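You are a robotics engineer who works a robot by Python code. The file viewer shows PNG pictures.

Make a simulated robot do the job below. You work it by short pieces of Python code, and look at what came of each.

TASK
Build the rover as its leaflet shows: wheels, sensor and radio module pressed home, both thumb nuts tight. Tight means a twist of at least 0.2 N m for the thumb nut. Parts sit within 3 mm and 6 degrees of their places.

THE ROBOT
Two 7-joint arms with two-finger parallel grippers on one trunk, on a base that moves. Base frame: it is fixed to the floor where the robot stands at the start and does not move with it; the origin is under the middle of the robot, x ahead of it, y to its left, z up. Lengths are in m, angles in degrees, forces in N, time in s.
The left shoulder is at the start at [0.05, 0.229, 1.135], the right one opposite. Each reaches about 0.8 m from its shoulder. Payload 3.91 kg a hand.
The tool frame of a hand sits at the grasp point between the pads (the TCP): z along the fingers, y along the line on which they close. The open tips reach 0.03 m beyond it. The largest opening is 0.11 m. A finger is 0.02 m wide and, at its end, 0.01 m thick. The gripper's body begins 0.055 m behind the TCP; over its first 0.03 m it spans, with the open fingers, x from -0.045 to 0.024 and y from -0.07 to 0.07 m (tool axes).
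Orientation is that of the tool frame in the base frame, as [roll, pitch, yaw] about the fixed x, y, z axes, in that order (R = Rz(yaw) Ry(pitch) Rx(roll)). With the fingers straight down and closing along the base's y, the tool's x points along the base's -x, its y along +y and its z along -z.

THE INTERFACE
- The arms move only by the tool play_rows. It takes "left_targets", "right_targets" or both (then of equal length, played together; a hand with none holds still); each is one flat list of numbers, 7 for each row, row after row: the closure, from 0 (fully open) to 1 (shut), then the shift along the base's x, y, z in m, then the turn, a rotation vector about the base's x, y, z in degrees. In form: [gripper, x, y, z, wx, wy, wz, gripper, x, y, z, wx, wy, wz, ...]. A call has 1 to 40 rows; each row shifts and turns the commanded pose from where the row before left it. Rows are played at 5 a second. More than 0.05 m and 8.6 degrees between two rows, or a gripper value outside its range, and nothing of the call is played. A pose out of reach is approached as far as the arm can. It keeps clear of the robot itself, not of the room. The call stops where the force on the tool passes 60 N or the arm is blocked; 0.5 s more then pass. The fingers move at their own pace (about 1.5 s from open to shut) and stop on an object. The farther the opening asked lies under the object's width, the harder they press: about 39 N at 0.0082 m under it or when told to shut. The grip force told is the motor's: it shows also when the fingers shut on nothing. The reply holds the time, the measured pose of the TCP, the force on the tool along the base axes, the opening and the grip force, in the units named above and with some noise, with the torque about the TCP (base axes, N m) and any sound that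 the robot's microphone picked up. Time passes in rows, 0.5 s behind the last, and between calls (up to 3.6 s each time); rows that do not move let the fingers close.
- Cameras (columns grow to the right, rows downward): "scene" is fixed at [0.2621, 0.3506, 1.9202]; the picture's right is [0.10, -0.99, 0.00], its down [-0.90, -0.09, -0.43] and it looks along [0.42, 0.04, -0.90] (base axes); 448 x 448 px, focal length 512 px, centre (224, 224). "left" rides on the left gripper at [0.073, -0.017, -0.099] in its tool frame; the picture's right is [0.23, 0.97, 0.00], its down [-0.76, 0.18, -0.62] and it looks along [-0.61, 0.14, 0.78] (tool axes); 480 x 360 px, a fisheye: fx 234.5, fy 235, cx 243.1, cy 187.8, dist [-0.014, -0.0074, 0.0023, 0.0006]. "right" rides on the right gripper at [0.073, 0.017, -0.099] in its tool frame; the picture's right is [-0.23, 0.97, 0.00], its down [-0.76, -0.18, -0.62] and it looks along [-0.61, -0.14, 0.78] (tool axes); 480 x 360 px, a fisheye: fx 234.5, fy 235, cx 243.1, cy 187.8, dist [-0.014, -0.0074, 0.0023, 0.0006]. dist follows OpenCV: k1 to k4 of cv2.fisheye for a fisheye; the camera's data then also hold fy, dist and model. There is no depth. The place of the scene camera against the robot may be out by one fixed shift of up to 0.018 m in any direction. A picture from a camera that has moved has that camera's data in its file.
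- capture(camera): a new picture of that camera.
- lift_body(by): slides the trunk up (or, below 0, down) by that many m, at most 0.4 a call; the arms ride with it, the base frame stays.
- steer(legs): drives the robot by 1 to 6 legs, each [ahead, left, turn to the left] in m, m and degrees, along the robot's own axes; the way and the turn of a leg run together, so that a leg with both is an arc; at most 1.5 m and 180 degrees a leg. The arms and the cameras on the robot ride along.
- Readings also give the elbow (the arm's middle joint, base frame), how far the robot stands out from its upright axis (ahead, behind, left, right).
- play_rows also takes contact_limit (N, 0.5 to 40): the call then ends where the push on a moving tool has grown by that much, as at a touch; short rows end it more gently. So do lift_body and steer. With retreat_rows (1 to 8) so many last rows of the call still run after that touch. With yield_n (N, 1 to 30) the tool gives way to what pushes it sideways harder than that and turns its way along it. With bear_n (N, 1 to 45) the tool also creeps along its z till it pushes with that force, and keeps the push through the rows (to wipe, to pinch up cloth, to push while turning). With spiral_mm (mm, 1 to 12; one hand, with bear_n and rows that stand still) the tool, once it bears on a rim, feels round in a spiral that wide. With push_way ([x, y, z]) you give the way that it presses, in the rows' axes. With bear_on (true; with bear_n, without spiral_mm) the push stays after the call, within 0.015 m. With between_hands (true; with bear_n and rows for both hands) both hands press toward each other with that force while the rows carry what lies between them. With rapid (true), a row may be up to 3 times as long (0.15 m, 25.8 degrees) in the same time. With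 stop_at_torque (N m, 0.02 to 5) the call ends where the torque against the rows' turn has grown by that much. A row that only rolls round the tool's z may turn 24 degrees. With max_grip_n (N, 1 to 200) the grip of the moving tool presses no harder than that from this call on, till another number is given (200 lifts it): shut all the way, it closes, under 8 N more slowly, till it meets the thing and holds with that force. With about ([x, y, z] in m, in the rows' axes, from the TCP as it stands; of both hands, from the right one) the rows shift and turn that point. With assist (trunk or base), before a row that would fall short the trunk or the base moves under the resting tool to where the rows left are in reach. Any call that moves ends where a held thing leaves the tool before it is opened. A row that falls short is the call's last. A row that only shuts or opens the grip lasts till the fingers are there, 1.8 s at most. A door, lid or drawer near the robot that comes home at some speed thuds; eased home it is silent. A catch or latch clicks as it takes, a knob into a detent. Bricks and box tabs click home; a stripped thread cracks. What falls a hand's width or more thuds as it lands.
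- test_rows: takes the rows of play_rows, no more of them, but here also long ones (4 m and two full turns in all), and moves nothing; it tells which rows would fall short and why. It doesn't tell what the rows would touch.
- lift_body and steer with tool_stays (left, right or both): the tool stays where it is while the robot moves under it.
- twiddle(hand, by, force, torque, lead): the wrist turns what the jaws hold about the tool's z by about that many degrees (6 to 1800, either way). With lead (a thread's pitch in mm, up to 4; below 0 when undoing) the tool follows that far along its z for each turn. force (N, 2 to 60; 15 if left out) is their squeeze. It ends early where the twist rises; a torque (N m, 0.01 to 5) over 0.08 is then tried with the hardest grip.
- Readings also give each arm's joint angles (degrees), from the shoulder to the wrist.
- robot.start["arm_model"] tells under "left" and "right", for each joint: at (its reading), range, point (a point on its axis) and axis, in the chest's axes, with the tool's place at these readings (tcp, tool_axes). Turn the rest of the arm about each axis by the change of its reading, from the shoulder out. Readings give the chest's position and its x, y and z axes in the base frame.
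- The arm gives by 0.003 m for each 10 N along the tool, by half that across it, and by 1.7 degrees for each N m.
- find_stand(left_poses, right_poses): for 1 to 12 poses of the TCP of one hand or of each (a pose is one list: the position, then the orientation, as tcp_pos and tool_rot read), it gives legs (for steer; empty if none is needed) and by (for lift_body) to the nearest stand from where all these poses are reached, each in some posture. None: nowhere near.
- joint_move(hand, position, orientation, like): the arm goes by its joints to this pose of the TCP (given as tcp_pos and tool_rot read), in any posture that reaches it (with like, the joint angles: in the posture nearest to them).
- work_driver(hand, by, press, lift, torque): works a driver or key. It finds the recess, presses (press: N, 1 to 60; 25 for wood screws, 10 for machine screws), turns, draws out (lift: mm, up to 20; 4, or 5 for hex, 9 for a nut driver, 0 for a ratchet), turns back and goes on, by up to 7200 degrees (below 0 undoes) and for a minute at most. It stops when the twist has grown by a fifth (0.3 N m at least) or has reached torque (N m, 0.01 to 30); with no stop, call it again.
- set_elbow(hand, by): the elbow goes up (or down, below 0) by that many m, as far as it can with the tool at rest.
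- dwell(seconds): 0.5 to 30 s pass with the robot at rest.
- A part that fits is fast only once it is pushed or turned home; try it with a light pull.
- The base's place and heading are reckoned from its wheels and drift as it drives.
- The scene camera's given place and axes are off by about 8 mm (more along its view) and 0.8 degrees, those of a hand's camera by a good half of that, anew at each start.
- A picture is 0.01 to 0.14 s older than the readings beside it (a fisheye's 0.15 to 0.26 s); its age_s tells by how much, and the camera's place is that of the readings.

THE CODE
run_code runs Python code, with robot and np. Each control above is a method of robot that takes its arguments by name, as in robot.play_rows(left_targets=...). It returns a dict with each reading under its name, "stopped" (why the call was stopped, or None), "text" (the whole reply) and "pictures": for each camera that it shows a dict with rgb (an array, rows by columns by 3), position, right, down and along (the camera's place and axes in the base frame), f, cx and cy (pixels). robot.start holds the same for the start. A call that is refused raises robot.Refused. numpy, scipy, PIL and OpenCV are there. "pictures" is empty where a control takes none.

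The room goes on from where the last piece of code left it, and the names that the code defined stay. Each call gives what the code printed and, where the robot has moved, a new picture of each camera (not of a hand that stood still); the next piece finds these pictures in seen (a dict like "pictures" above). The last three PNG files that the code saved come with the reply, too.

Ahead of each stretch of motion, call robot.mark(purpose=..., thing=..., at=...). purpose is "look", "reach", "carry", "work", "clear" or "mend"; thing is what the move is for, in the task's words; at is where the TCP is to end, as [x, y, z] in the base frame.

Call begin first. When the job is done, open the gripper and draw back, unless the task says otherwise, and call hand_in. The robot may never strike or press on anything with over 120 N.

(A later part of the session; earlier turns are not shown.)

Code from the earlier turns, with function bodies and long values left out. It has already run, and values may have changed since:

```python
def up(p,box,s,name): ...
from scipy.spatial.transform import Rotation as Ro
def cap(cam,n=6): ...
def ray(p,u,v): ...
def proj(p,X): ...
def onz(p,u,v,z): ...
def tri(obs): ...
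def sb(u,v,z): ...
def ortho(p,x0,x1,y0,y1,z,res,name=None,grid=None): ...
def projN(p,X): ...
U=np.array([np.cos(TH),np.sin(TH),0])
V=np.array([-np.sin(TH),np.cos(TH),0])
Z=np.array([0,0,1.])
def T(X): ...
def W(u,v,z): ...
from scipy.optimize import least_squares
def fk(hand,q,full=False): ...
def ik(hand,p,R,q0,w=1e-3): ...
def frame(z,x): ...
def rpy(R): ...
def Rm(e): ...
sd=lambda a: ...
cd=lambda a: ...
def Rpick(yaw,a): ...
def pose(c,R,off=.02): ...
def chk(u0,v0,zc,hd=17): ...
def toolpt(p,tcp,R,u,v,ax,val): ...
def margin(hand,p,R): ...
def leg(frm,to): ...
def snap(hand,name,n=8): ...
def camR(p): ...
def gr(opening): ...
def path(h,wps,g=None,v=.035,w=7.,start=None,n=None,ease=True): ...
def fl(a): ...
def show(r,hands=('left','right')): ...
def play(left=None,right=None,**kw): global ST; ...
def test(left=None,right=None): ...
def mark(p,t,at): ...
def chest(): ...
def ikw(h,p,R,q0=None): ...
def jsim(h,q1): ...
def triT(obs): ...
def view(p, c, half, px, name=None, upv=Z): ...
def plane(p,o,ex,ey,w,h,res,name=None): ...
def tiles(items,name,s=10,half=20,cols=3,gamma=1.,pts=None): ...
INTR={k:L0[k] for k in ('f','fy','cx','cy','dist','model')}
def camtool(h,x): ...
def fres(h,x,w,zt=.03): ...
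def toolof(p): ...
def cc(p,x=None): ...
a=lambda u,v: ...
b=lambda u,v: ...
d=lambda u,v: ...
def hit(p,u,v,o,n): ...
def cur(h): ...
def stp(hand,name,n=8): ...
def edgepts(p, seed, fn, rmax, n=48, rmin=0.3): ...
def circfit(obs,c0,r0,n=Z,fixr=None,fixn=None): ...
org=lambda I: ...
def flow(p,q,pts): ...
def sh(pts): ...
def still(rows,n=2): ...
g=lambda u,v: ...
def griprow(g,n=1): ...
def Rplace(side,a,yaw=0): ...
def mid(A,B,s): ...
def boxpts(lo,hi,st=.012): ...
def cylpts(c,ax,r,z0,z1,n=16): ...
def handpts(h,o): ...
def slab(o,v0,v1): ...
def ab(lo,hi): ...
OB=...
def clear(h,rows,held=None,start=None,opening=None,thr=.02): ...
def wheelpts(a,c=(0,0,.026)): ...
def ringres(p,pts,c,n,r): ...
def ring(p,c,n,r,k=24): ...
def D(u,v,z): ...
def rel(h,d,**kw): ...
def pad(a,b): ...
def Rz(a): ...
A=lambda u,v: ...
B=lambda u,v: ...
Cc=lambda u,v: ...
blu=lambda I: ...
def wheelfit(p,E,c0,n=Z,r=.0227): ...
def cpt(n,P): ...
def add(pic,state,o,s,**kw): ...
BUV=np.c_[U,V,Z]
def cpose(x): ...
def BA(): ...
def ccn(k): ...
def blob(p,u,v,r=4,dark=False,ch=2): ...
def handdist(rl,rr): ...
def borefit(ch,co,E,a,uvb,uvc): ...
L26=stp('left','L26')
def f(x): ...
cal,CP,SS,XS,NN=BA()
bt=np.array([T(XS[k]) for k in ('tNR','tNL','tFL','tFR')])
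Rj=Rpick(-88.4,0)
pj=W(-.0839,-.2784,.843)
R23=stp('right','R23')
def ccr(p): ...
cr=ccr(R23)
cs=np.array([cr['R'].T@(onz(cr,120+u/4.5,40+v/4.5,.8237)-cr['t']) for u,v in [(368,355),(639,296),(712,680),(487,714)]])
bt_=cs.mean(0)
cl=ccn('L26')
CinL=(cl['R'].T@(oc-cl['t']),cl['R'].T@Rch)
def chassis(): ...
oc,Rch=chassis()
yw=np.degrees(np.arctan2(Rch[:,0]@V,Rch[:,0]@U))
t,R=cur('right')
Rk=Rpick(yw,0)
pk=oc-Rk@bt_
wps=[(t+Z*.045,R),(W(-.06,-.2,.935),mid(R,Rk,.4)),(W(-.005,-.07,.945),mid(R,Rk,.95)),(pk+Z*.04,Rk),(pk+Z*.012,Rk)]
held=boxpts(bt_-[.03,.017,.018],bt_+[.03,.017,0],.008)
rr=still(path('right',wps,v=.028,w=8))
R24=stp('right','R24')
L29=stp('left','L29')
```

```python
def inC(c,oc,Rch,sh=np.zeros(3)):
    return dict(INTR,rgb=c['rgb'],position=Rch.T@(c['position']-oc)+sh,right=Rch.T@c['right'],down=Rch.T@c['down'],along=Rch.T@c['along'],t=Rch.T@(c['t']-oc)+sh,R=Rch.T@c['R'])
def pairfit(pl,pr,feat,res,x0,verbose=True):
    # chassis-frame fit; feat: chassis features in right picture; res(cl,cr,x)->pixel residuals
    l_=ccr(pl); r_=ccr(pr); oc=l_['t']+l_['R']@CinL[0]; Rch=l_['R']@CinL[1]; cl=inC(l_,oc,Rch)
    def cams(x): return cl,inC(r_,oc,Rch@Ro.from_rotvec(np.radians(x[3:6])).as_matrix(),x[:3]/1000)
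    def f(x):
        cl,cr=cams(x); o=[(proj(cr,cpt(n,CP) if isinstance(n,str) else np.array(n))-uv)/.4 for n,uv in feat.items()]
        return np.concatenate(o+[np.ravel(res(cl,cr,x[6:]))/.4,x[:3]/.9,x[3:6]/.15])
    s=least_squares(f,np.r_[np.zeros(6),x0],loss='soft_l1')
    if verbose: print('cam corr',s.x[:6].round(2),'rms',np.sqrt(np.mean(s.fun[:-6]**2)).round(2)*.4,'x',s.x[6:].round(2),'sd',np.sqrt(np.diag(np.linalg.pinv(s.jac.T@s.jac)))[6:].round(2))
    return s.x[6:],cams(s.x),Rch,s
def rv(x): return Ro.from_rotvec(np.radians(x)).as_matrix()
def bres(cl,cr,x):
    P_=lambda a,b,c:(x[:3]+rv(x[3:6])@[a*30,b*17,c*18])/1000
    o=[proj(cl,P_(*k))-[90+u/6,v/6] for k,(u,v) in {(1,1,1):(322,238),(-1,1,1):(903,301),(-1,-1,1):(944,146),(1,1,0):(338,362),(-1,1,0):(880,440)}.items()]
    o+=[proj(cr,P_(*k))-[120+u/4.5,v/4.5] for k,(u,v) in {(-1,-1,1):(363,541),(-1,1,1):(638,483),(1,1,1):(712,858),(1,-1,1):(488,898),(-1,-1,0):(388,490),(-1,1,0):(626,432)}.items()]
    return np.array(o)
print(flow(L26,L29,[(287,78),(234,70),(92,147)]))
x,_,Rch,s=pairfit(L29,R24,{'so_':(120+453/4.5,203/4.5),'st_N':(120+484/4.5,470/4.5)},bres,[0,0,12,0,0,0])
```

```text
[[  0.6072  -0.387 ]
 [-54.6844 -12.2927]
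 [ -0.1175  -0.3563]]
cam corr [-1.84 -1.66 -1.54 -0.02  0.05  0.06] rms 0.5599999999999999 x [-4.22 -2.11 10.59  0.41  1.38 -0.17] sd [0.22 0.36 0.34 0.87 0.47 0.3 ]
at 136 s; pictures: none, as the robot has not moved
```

```python
LF={k:(90+u/6,v/6) for k,(u,v) in dict(so_=(1197,447),st_N=(1061,135),st_F=(214,38),sb_N=(961,443),sb_F=(257,340),lw_FL=(342,417),lw_NL=(768,479),sw_FL=(294,379),sw_NL=(851,455)).items()}
def pairfit(pl,pr,fL,fR,res,x0,verbose=True):
    l_=ccr(pl); r_=ccr(pr); oc=l_['t']+l_['R']@CinL[0]; Rch=l_['R']@CinL[1]
    def cams(x): return inC(l_,oc,Rch@rv(x[9:12]),x[6:9]/1000),inC(r_,oc,Rch@rv(x[9:12])@rv(x[3:6]),(x[:3]+x[6:9])/1000)
    pt=lambda n:cpt(n,CP) if isinstance(n,str) else np.array(n)
    def f(x):
        cl,cr=cams(x); o=[(proj(cr,pt(n))-uv)/.4 for n,uv in fR.items()]+[(proj(cl,pt(n))-uv)/.4 for n,uv in fL.items()]
        return np.concatenate(o+[np.ravel(res(cl,cr,x[12:]))/.4,x[:3]/1.3,x[3:6]/.15,x[6:9]/.4,x[9:12]/.3])
    s=least_squares(f,np.r_[np.zeros(12),x0])
    if verbose: print('cam corr',s.x[:12].round(2),'rms',np.sqrt(np.mean(s.fun[:-12]**2)).round(2)*.4,'\n x',s.x[12:].round(2),'sd',np.sqrt(np.diag(np.linalg.pinv(s.jac.T@s.jac)))[12:].round(2))
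    return s.x[12:],cams(s.x),Rch@rv(s.x[9:12]),s
x,(cl,cr),Rch,s=pairfit(L29,R24,LF,{'so_':(120+453/4.5,203/4.5),'st_N':(120+484/4.5,470/4.5)},bres,[0,0,12,0,0,0]); print((s.fun[:-12]*.4).round(1).reshape(-1,2).T)
print('tool in C',cr['t'],'batt in tool',cr['R'].T@(x[:3]/1000-cr['t']), rpy(BUV.T@Rch))
print(T(onz(cc(R24),*blob(R24,75,47,5),.8059)),T(XS['sNLb']),T(onz(cc(L29),90+1299/6,72/6,.8347)),T(XS['sp2b']))
```

```text
cam corr [-1.93 -2.19 -1.85 -0.04  0.07  0.11  0.25  0.01 -0.26  0.4  -0.08  0.12] rms 0.45599999999999996 
 x [-4.   -2.47  9.95  0.35  1.44 -0.27] sd [0.14 0.27 0.27 0.49 0.29 0.27]
[[ 0.4  0.1 -0.8  0.  -0.2  0.   0.5  0.6 -0.4  0.1  0.6 -1.   0.5  0.5 -0.2 -0.4 -0.3 -0.2 -0.3  0.3 -0.9  0.8]
 [ 0.6 -0.2 -0.3 -0.1 -0.  -0.6 -0.4  0.3 -0.1  0.2  0.7 -0.1  0.7 -0.2  0.5 -0.7  0.1 -0.4  0.4 -0.5 -0.4  0.4]]
tool in C [-0.0017 -0.0019  0.0487] batt in tool [ 0.0026 -0.0001  0.0387] [0.8222 0.1247 0.3397]
[-0.1153 -0.1475  0.8059] [-0.1158 -0.1475  0.8059] [-0.0995 -0.1902  0.8347] [-0.0988 -0.1911  0.8347]
at 136 s; pictures: none, as the robot has not moved
```

```python
def row(g,d,w=(0,0,0)): return np.r_[g,d,w]
rr=np.array([row(1,Rch@[.004,.0024,-.002]),row(1,Rch@[0,0,-.002]),row(1,Rch@[0,0,-.003]),row(1,Rch@[0,0,-.003]),row(1,Rch@[0,0,-.001])])
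play(right=still(rr),contact_limit=4)
R25=stp('right','R25'); L30=stp('left','L30')
up(R25,(120,0,380,220),4.5,'a.png'); up(L30,(90,0,310,130),6,'b.png')
```

```text
t 137.1 stopped: None
  > right joints allow a turn about the tool's z of: [270.0, -70.0]
  right uvz [ 0.0087 -0.0107  0.8923] rot [179.9, 0.1, -162.6] F [-0.2  0.3  2.8] Q [ 0.02 -0.05 -0.01] open 0.0334 grip 19.5 
    q [82.4, -10.5, -91.4, 76.2, -97.4, 88.1, -93.0] elb [-0.03 -0.31  1.09]
R25 tool by camera [ 0.0094 -0.0107  0.8931] [ 179.93    0.23 -162.59] diff [-0.6  0.  -0.8]
L30 tool by camera [-0.0463  0.0694  0.8509] [179.03 -57.01 -71.5 ] diff [-1.3  1.3  0.8]
at 137 s; pictures: scene, right, a.png, b.png
```

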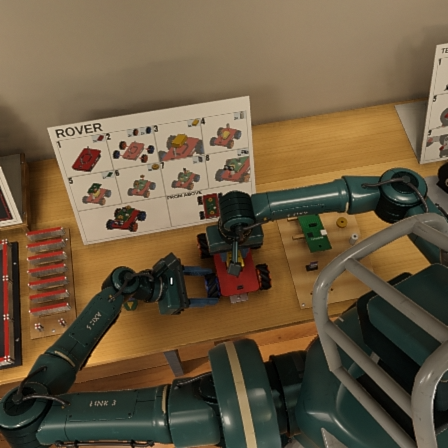

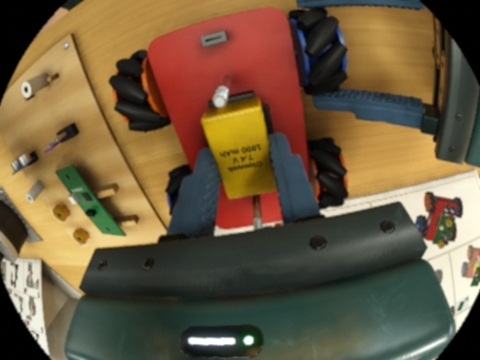

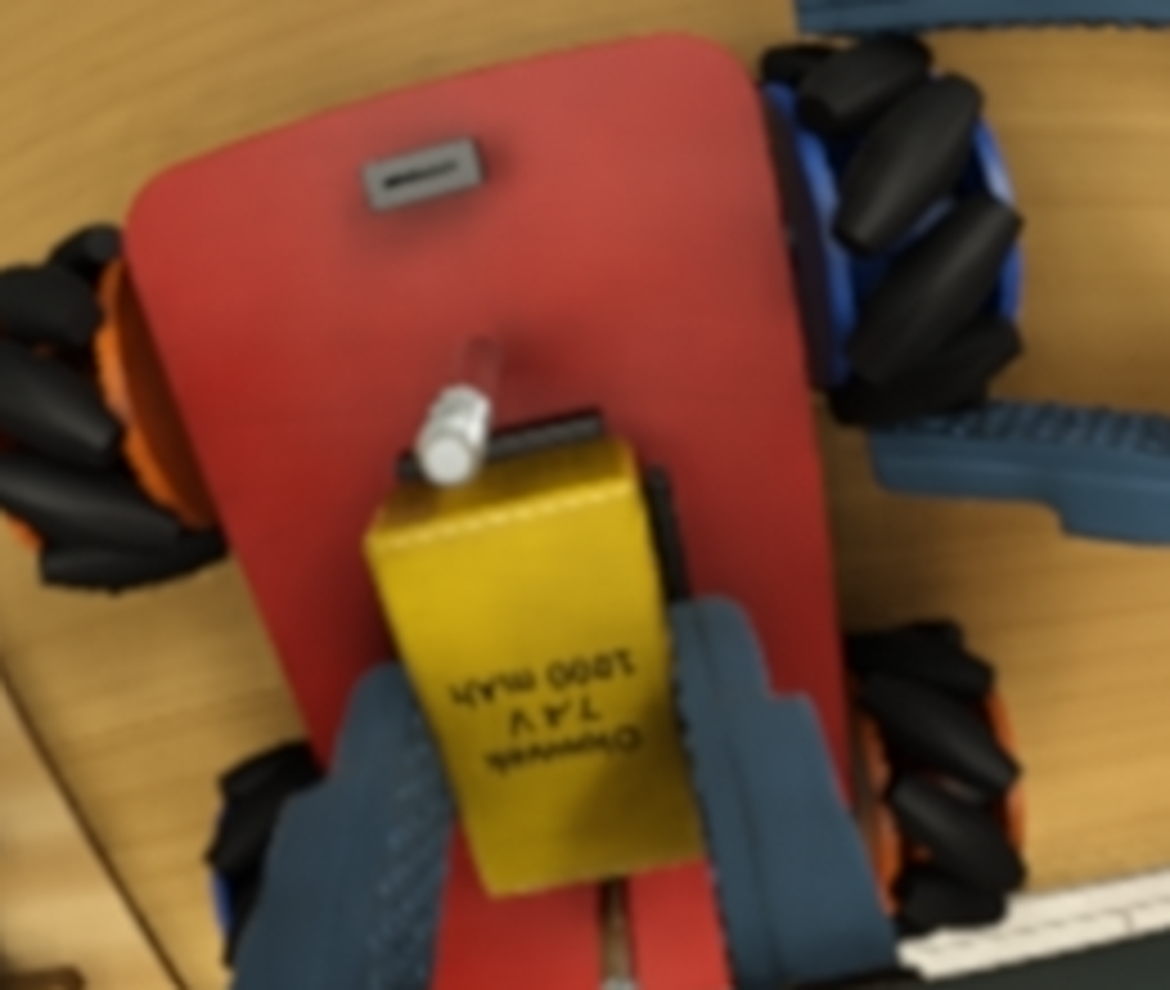

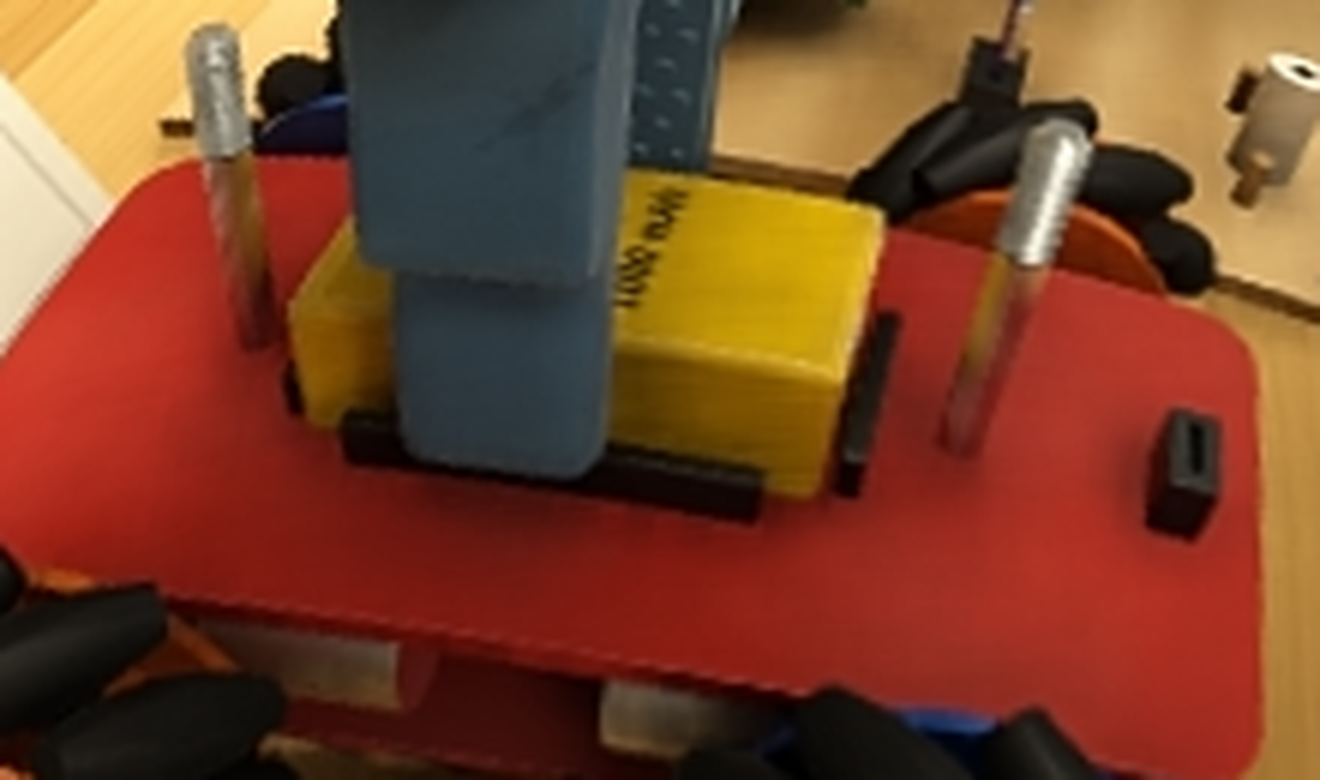

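```python
OB['batt']=ab([-.027,-.03,.8],[.035,.006,.872])
t,R=cur('right'); Rv=Rpick(.3,0); ps=W(.0119,-.3016,.8515)
wps=[(t+Z*.028,R),(W(.01,-.08,.935),Rv),(W(.012,-.25,.925),Rv),(ps+Z*.035,Rv),(ps,Rv)]
rr=np.vstack([griprow(gr(.044)),path('right',wps,g=gr(.044),v=.03)]); rr[7:,0]=gr(.032); rr=still(rr,1)
test(right=rr); clear('right',rr)
mark('reach','spacer',ps)
play(right=np.vstack([rr,griprow(1,2)]),max_grip_n=20)
R26=stp('right','R26'); L31=stp('left','L31')
up(R26,(140,40,360,220),5,'a.png'); up(L31,(90,0,310,130),6,'b.png')
```

```text
every row is in reach
17 rows {('chassis', 'finger'): (0.008, 0), ('wFR', 'finger'): (0.0164, 1), ('batt', 'finger'): (0.0026, 0), ('sp1', 'finger'): (0.0074, 16), ('tray', 'finger'): (0.0155, 16)}
t 142.2 stopped: None
  > right joints allow a turn about the tool's z of: [290.0, -60.0]
  right uvz [ 0.009  -0.3056  0.8488] rot [179.8, -0.1, -162.5] F [-0.4 -0.3  0.3] Q [-0.   -0.01  0.01] open 0.015 grip 17.7 
    q [76.6, 43.7, -92.9, 116.3, -104.1, 83.3, -106.3] elb [-0.09 -0.59  1.08]
R26 tool by camera [ 0.0096 -0.3053  0.8493] [ 179.75    0.05 -162.49] diff [-0.6  0.2 -0.5]
L31 tool by camera [-0.0463  0.0697  0.8509] [179.   -57.   -71.49] diff [-1.3  1.3  0.8]
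at 142 s; pictures: scene, right, a.png, b.png
```

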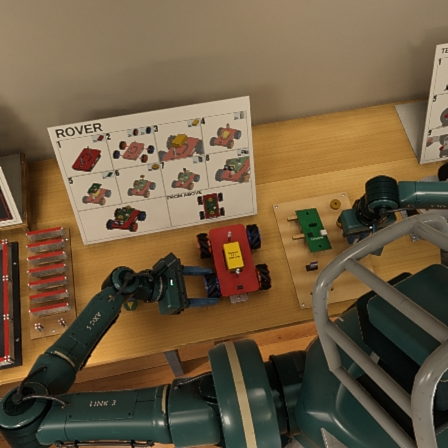

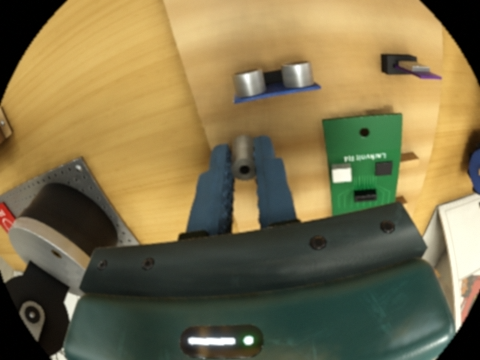

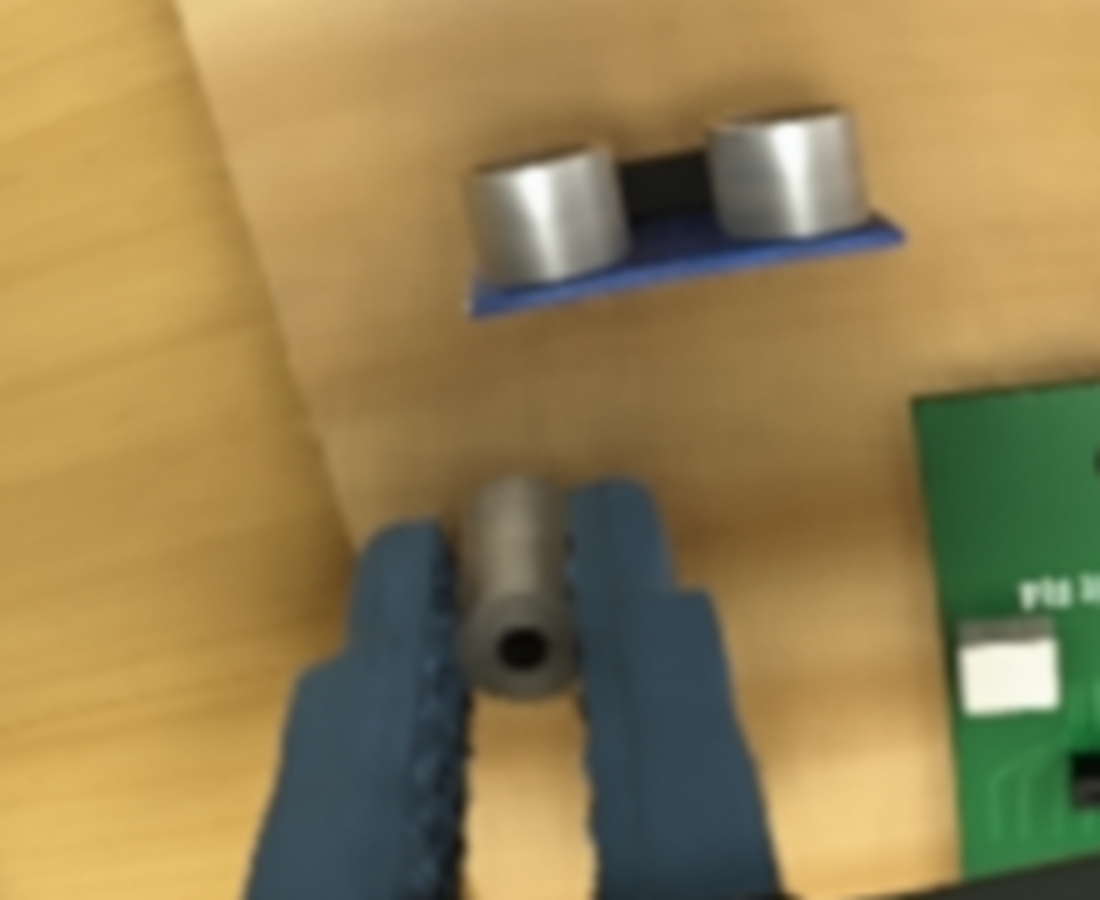

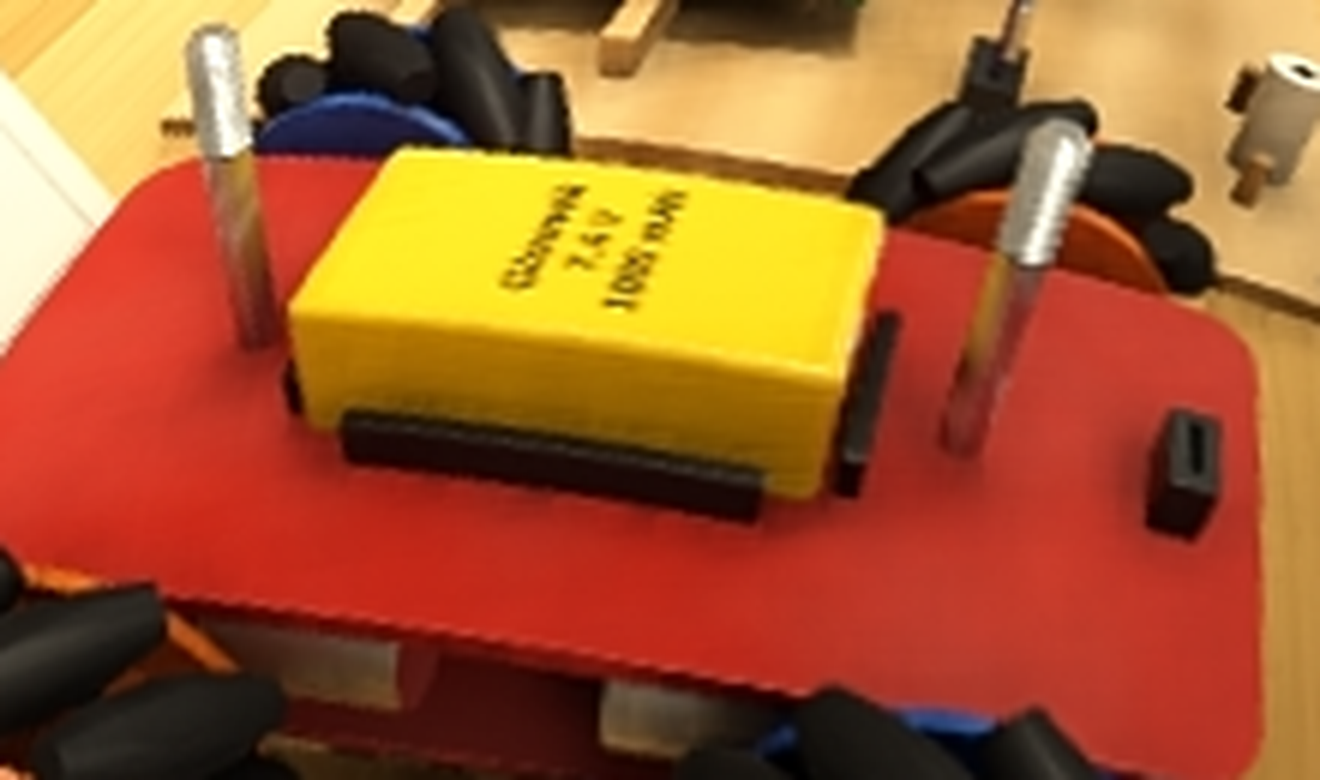

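```python
cr=ccr(R26); top=cr['R'].T@(onz(cr,244.2,169.8,.8347)-cr['t']); print(top)
oc,Rch=chassis(); t,R=cur('right'); sb_=top+[0,0,.029]; sb_[1]=0
pk=oc+Rch@[.0435,0,0]-Rv@sb_
wps=[(t+Z*.04,R),(W(.025,-.2,.945),Rv),(W(.045,-.05,.96),Rv),(pk+Z*.050+D(-.001,-.002,0),Rv)]
rr=still(path('right',wps,v=.03)); test(right=rr); clear('right',rr,cylpts(sb_,[0,0,1],.008,-.029,0),opening=.016)
mark('carry','spacer',pk)
play(right=rr); print(T(wps[-1][0]))
R27=stp('right','R27'); L32=stp('left','L32')
up(R27,(160,0,340,200),5,'a.png'); up(L32,(70,0,220,90),8,'b.png')
```

```text
[-0.0019 -0.0006  0.0146]
every row is in reach
16 rows {('tray', 'finger'): (0.0189, 0), ('sp1', 'finger'): (-0.0042, 0), ('table', 'held'): (0.0104, 0), ('tray', 'held'): (0.0054, 0), ('sp1', 'held'): (-0.0049, 1), ('stF', 'held'): (0.0039, 15), ('stF', 'finger'): (0.0173, 13)}
t 145.5 stopped: None
  > right joints allow a turn about the tool's z of: [270.0, -70.0]
  right uvz [ 0.0447 -0.0093  0.9453] rot [-179.8, 0.1, -163.0] F [-0.4  0.2  0. ] Q [-0.   -0.01  0.02] open 0.015 grip 16.8 
    q [88.0, -12.4, -86.9, 67.5, -93.2, 92.7, -99.8] elb [-0.02 -0.3   1.13]
[ 0.0444 -0.0138  0.9452]
R27 tool by camera [ 0.0456 -0.0093  0.9466] [-179.8     0.05 -163.03] diff [-0.9  0.  -1.3]
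L32 tool by camera [-0.0463  0.0696  0.8509] [178.99 -56.99 -71.42] diff [-1.3  1.3  0.8]
at 146 s; pictures: scene, right, a.png, b.png
```

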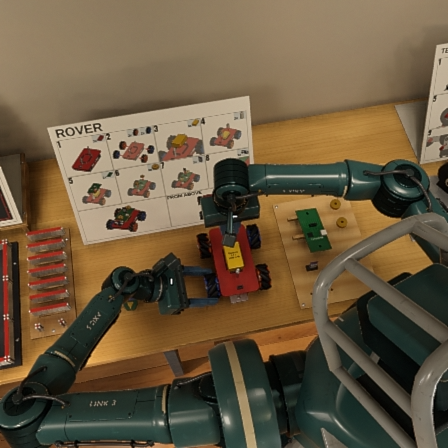

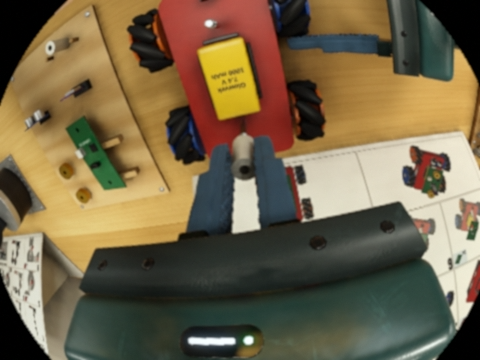

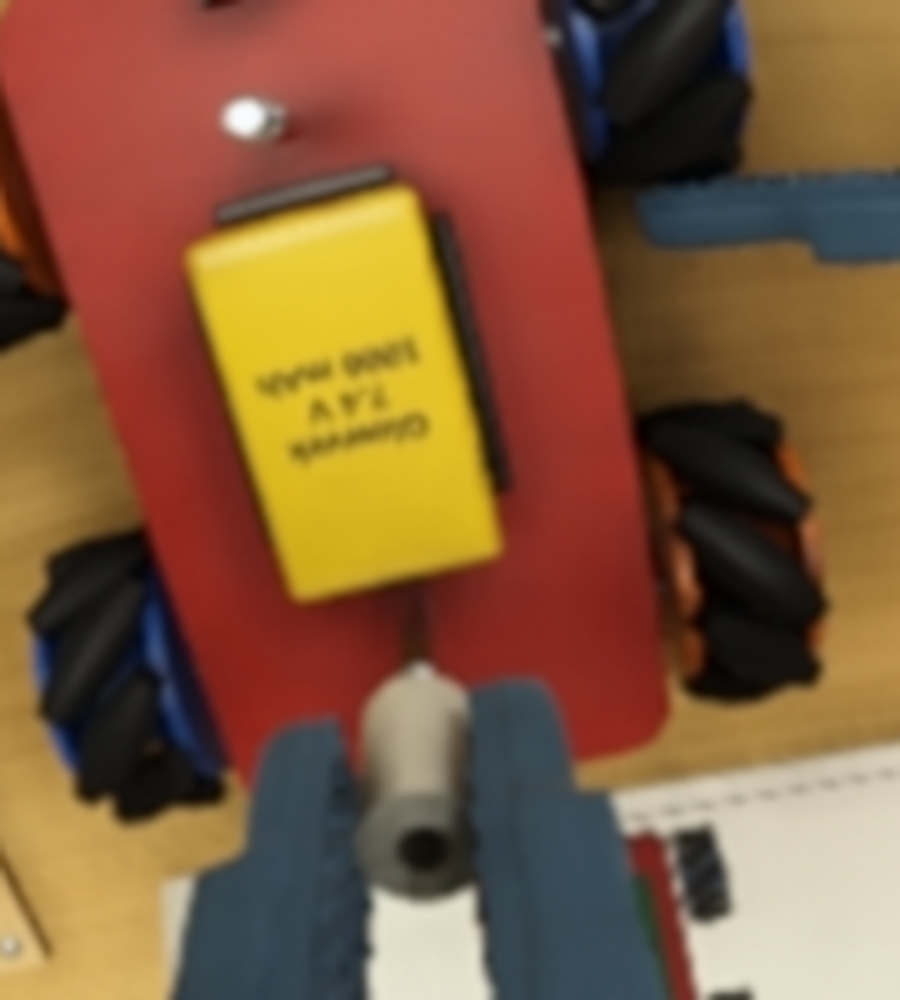

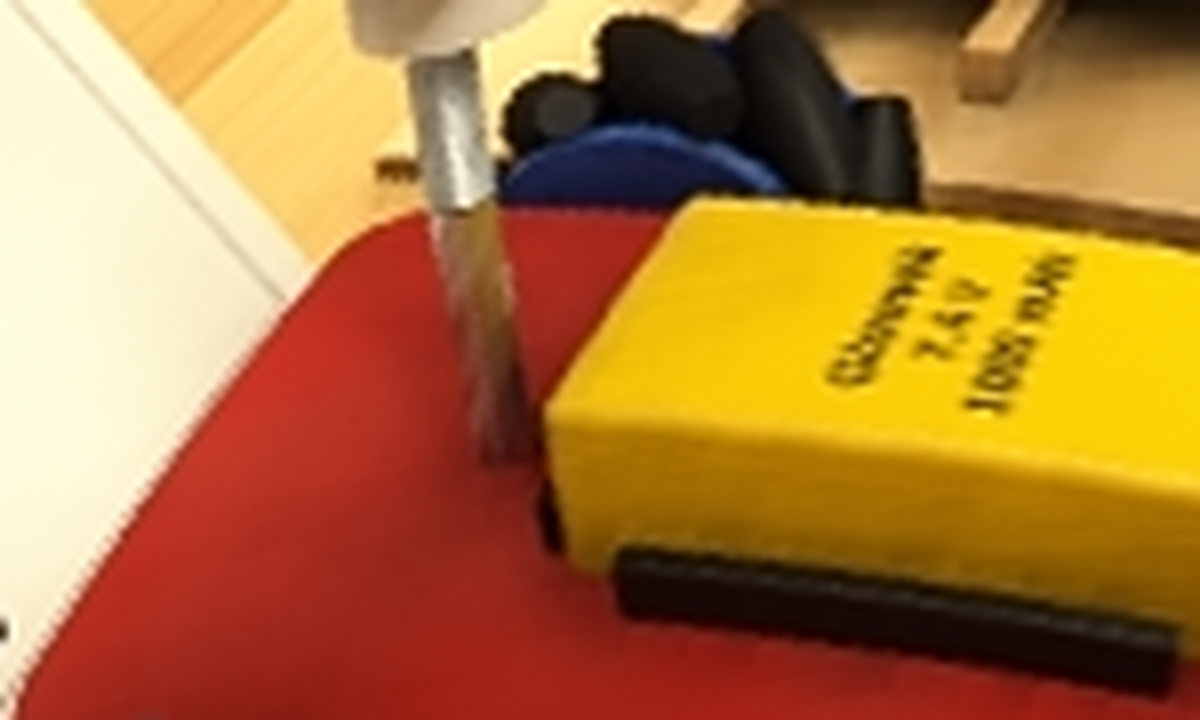

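```python
def px(o,s): return lambda u,v:np.array([o[0]+u/s,o[1]+v/s])
r5=px((160,0),5); l8=px((70,0),8); l6=px((90,0),6)
def lineres(c,uv,A,B):
    a_,b_=proj(c,A),proj(c,B); d_=(b_-a_)/np.linalg.norm(b_-a_); e_=np.array(uv)-a_; return e_[...,0]*d_[1]-e_[...,1]*d_[0]
def sres(cl,cr,x):
    P_=lambda a,b,c:(np.r_[x[3:5],0]+rv([0,0,x[5]])@[a*30,b*17,c*x[6]])/1000
    o=[proj(cl,P_(*k))-uv for k,uv in {(1,1,1):l8(543,410),(-1,1,1):l6(846,377),(-1,-1,1):l6(886,208),(1,-1,1):l8(695,195)}.items()]
    o+=[proj(cr,P_(*k))-r5(*uv) for k,uv in {(-1,-1,1):(185,252),(-1,1,1):(417,191),(1,1,1):(505,552),(1,-1,1):(295,606)}.items()]
    b_=x[:3]/1000; n=cr['R'][:,2]
    o+=[proj(cr,b_-n*.028)-r5(422,849),ringres(cr,[r5(365,715),r5(385,682),r5(420,671),r5(450,682)],b_,n,.008),ringres(cl,[l8(354,36),l8(380,54),l8(420,57),l8(470,46),l8(520,24)],b_,n,.008),[lineres(cr,r5(421,668),[.0435,0,.02],[.0435,0,.04])]]
    return np.concatenate(o)
LF2={k:v for k,v in LF.items()}
x,(cl,cr),Rch,s=pairfit(L32,R27,LF2,{'st_N':r5(245,117),'sw_NR':r5(216,217),'sw_NL':r5(391,172),'lw_NL':r5(441,217),'lw_FL':r5(503,493)},sres,[43.5,0,50,0,0,0,18])
print((s.fun[18:-12]*.4).round(1)); print('in tool',cr['R'].T@(x[:3]/1000-cr['t']),'axis',cr['R'][:,2]); BAT=x[3:7]
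```

```text
cam corr [-2.77 -1.37 -1.   -0.07 -0.09 -0.06  0.23  0.16 -0.23  0.24 -0.06 -0.01] rms 0.58 
 x [41.29  1.18 48.96  0.59 -0.42  0.32 19.  ] sd [0.29 0.31 0.28 0.14 0.2  0.23 0.26]
[ 0.6 -0.6  0.6  0.2 -0.5 -0.1  0.2  0.1  0.5  0.7 -1.   0.3 -0.2  0.7  0.9  0.1 -0.7 -0.2 -0.7 -0.7 -0.9 -1.   0.   1.5  0.1 -0.  -0.1 -1.8  0.
  0.9  1.1  0.2  0.1  0.   0.3  0.2 -0.1  0.4]
in tool [-0.0021 -0.0006  0.0447] axis [ 0.0022 -0.0143 -0.9999]
at 146 s; pictures: none, as the robot has not moved
```

```python
up_=(Rch[:,2]+Z)/2
rr=np.array([row(1,Rch@[.0022,-.0012,-.0015])]+[row(1,-up_*d_) for d_ in (.002,.003,.004,.005,.005,.005,.005,.005,.005,.004,.003,.002)])
play(right=still(rr,1),contact_limit=4)
R28=stp('right','R28'); L33=stp('left','L33')
up(R28,(160,0,340,200),5,'a.png'); up(L33,(70,0,220,90),8,'b.png')
```

```text
t 148.9 stopped: stopped in row 14 (right hand): the force on the tool changed by as much as was asked; the commanded pose now lies on the row's line, as far along as the tool got
  > right joints allow a turn about the tool's z of: [280.0, -70.0]
  > stopped in row 14 (right hand): the force on the tool changed by as much as was asked; the commanded pose now lies on the row's line, as far along as the tool got
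  right uvz [ 0.0484 -0.01    0.8957] rot [-179.8, 0.1, -163.0] F [ 0.1 -0.3  0.4] Q [ 0.02 -0.01  0.01] open 0.015 grip 17.6 
    q [83.5, -12.5, -90.8, 66.2, -96.1, 88.1, -100.8] elb [-0.03 -0.3   1.1 ]
R28 tool by camera [ 0.0475 -0.0105  0.8968] [-179.85   -0.07 -162.98] diff [ 0.9 -0.5 -1.1]
L33 tool by camera [-0.0462  0.0697  0.8509] [178.98 -56.99 -71.36] diff [-1.4  1.2  0.7]
at 149 s; pictures: scene, right, a.png, b.png
```

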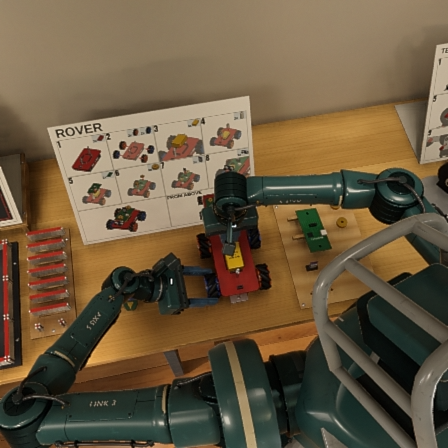

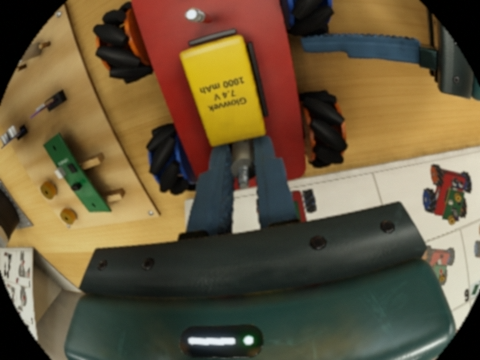

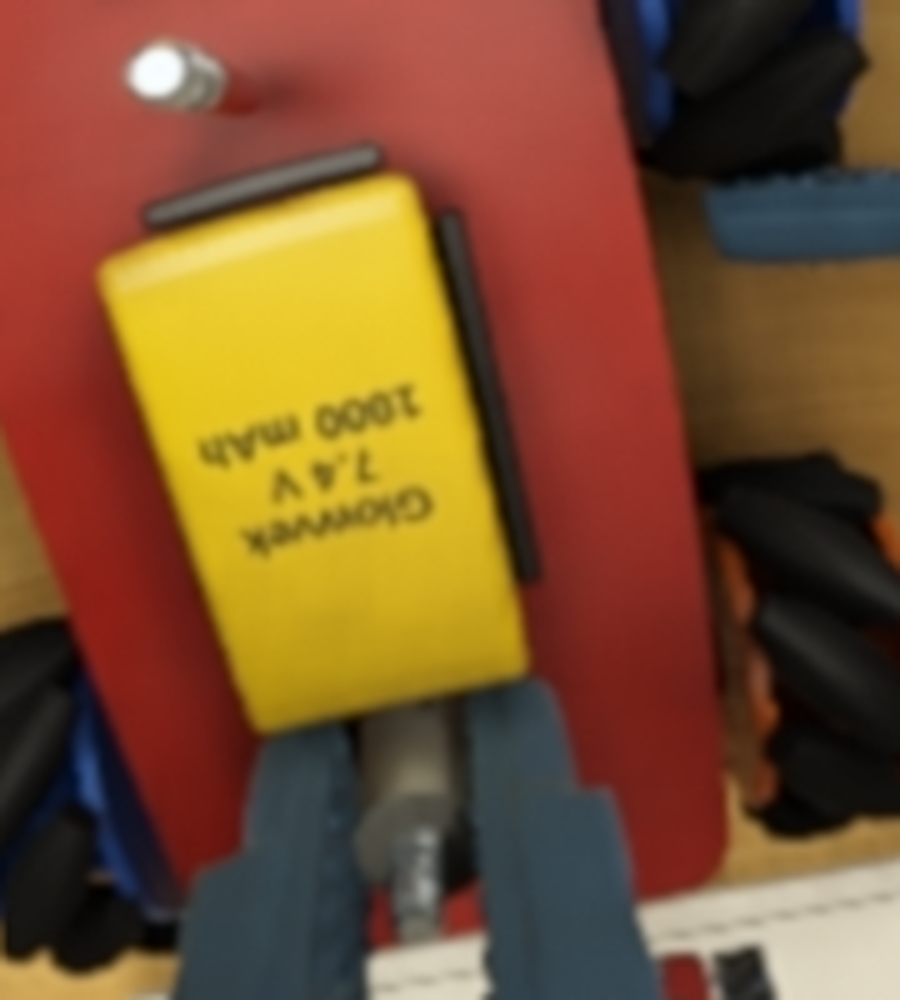

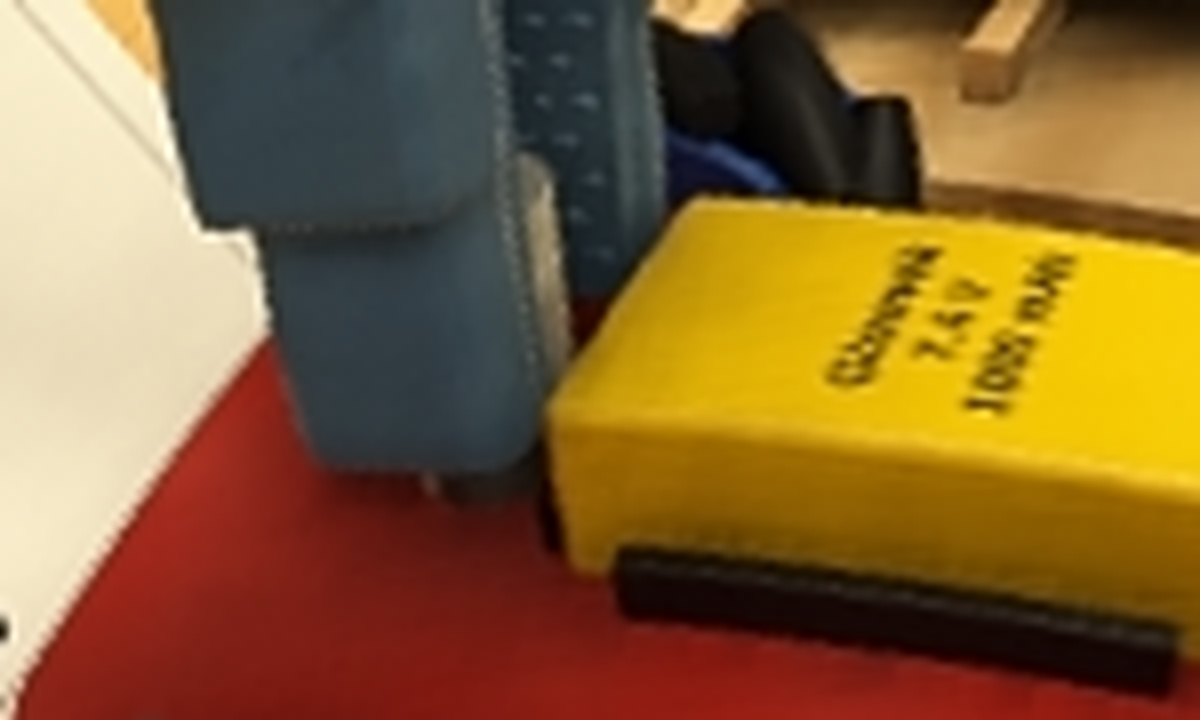

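```python
OB.pop('sp1'); OB['peg']=ab([-.101,-.18,.8],[-.095,-.174,.818])
t,R=cur('right'); ps=W(-.0988,-.1911,.8515)+D(0,.002,.001)
wps=[(t+Z*.042,R),(W(.02,-.07,.945),Rv),(W(-.085,-.175,.925),Rv),(ps+Z*.035,Rv),(ps,Rv)]
rr=np.vstack([griprow(gr(.03)),path('right',wps,g=gr(.03),v=.03)]); rr=still(rr,1)
test(right=rr); clear('right',rr)
mark('reach','spacer',ps)
play(right=np.vstack([rr,griprow(1,2)]),max_grip_n=20)
R29=stp('right','R29'); L34=stp('left','L34')
up(R29,(140,40,360,220),5,'a.png'); up(L34,(90,0,310,130),6,'b.png')
```

```text
every row is in reach
16 rows {('chassis', 'finger'): (0.0117, 0), ('stF', 'finger'): (0.0115, 0), ('batt', 'finger'): (0.0025, 0), ('sp2', 'finger'): (0.0041, 15), ('peg', 'finger'): (0.0045, 15), ('tray', 'finger'): (0.0165, 15)}
t 153.6 stopped: None
  > right joints allow a turn about the tool's z of: [260.0, -100.0]
  right uvz [-0.0986 -0.1883  0.8496] rot [-180.0, 0.1, -162.5] F [-0.2 -0.4  0.2] Q [-0.01 -0.06  0.01] open 0.0149 grip 18.0 
    q [77.1, 21.2, -98.6, 125.3, -107.5, 86.4, -74.6] elb [-0.04 -0.48  1.06]
R29 tool by camera [-0.0979 -0.1882  0.8502] [-179.96    0.15 -162.56] diff [-0.7  0.1 -0.6]
L34 tool by camera [-0.0463  0.0698  0.8509] [178.96 -56.99 -71.38] diff [-1.3  1.4  0.8]
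at 154 s; pictures: scene, right, a.png, b.png
```

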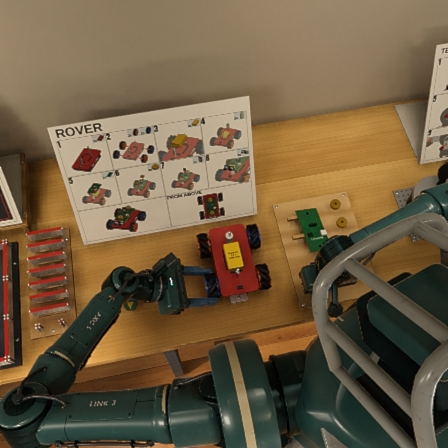

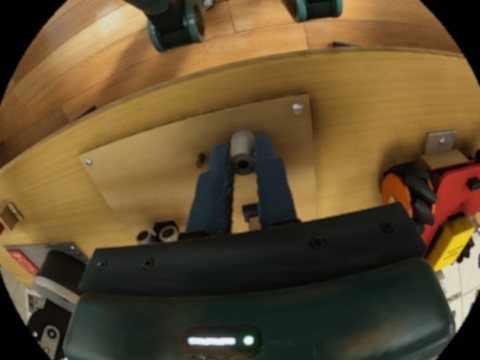

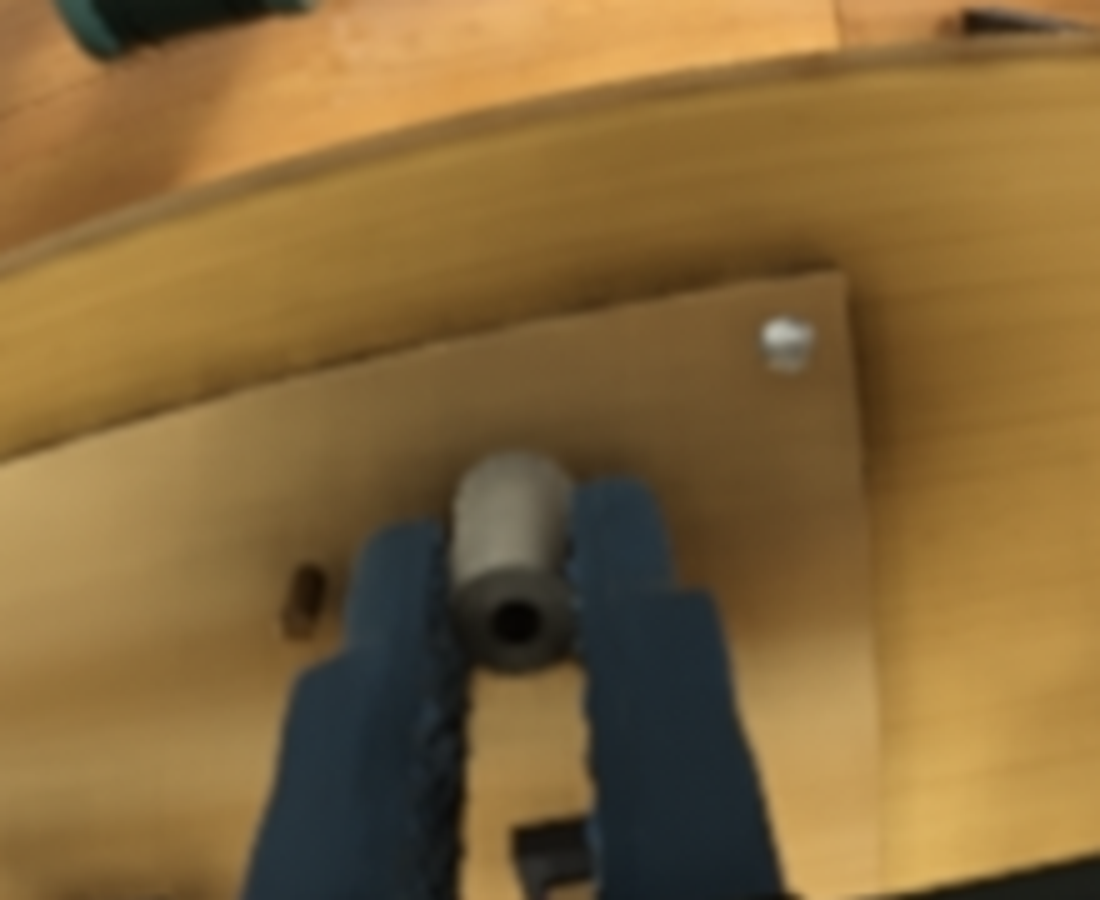

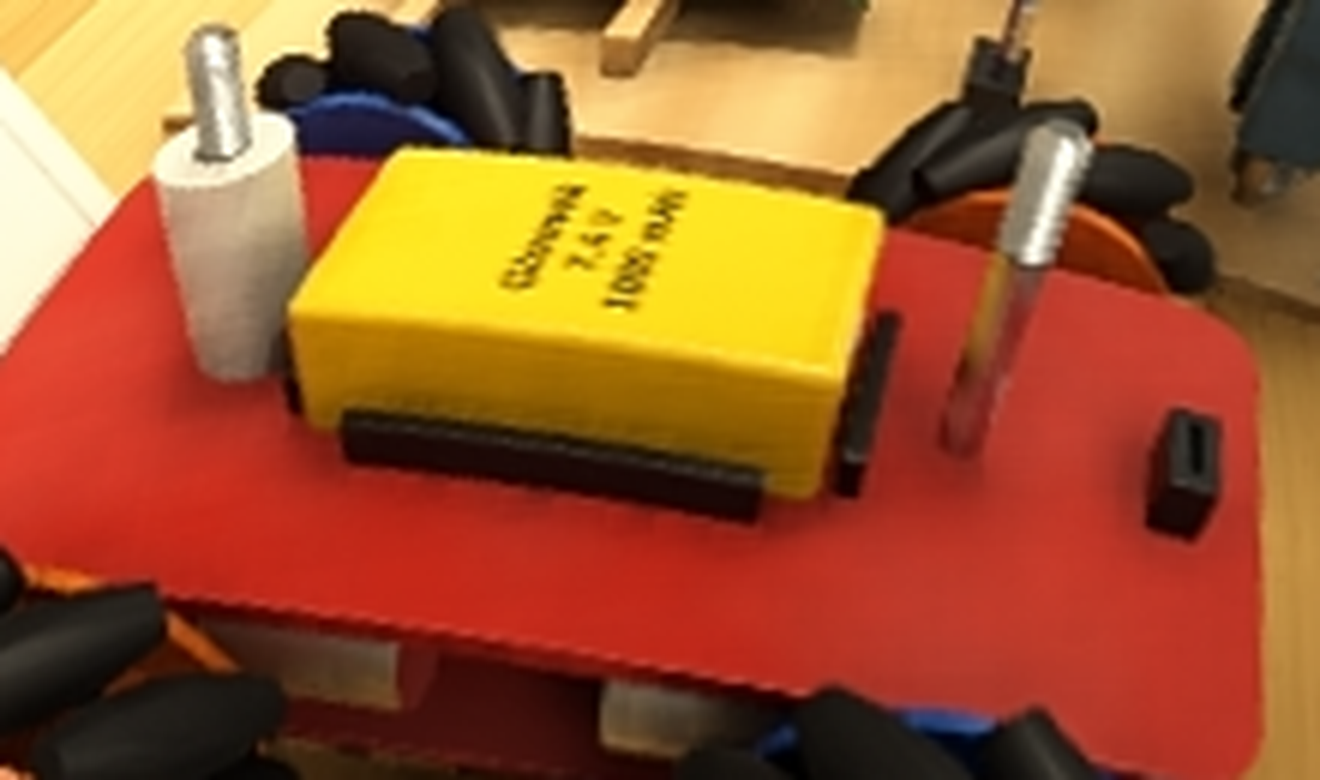

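```python
cr=ccr(R29); top=cr['R'].T@(onz(cr,140+515/5,40+621/5,.8347)-cr['t']); print(top)
OB.pop('sp2'); oc,Rch=chassis(); t,R=cur('right'); sb_=top+[0,0,.029]; sb_[1]=0
pk=oc+Rch@[-.0435,0,0]-Rv@sb_+D(.002,.001,.0015)
wps=[(t+Z*.04,R),(W(-.08,-.14,.945),Rv),(W(-.045,-.04,.962),Rv),(pk+Z*.050,Rv)]
rr=still(path('right',wps,v=.028)); test(right=rr); clear('right',rr,cylpts(sb_,[0,0,1],.008,-.029,0),opening=.016)
mark('carry','spacer',pk)
play(right=rr); print(T(wps[-1][0]))
R30=stp('right','R30'); L35=stp('left','L35')
up(R30,(160,60,340,240),5,'a.png'); up(L35,(190,0,340,90),8,'b.png')
```

```text
[ 0.0015 -0.0005  0.0155]
every row is in reach
14 rows {('tray', 'finger'): (0.0189, 0), ('peg', 'finger'): (0.0069, 0), ('table', 'held'): (0.0094, 0), ('tray', 'held'): (0.0044, 0), ('peg', 'held'): (0.0002, 0), ('stN', 'held'): (0.0057, 11)}
t 156.5 stopped: None
  > right joints allow a turn about the tool's z of: [260.0, -80.0]
  right uvz [-0.0373 -0.0125  0.9511] rot [-179.9, 0.0, -162.8] F [0.4 0.7 0.1] Q [-0.02  0.01  0.01] open 0.0149 grip 18.0 
    q [88.2, -10.3, -87.2, 85.9, -91.9, 93.1, -83.7] elb [-0.02 -0.31  1.13]
[-0.0361 -0.011   0.9479]
R30 tool by camera [-0.037  -0.0119  0.9509] [-179.78    0.04 -162.76] diff [-0.3  0.6  0.2]
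L35 tool by camera [-0.0463  0.0697  0.8509] [178.95 -56.99 -71.35] diff [-1.3  1.4  0.8]
at 157 s; pictures: scene, right, a.png, b.png
```

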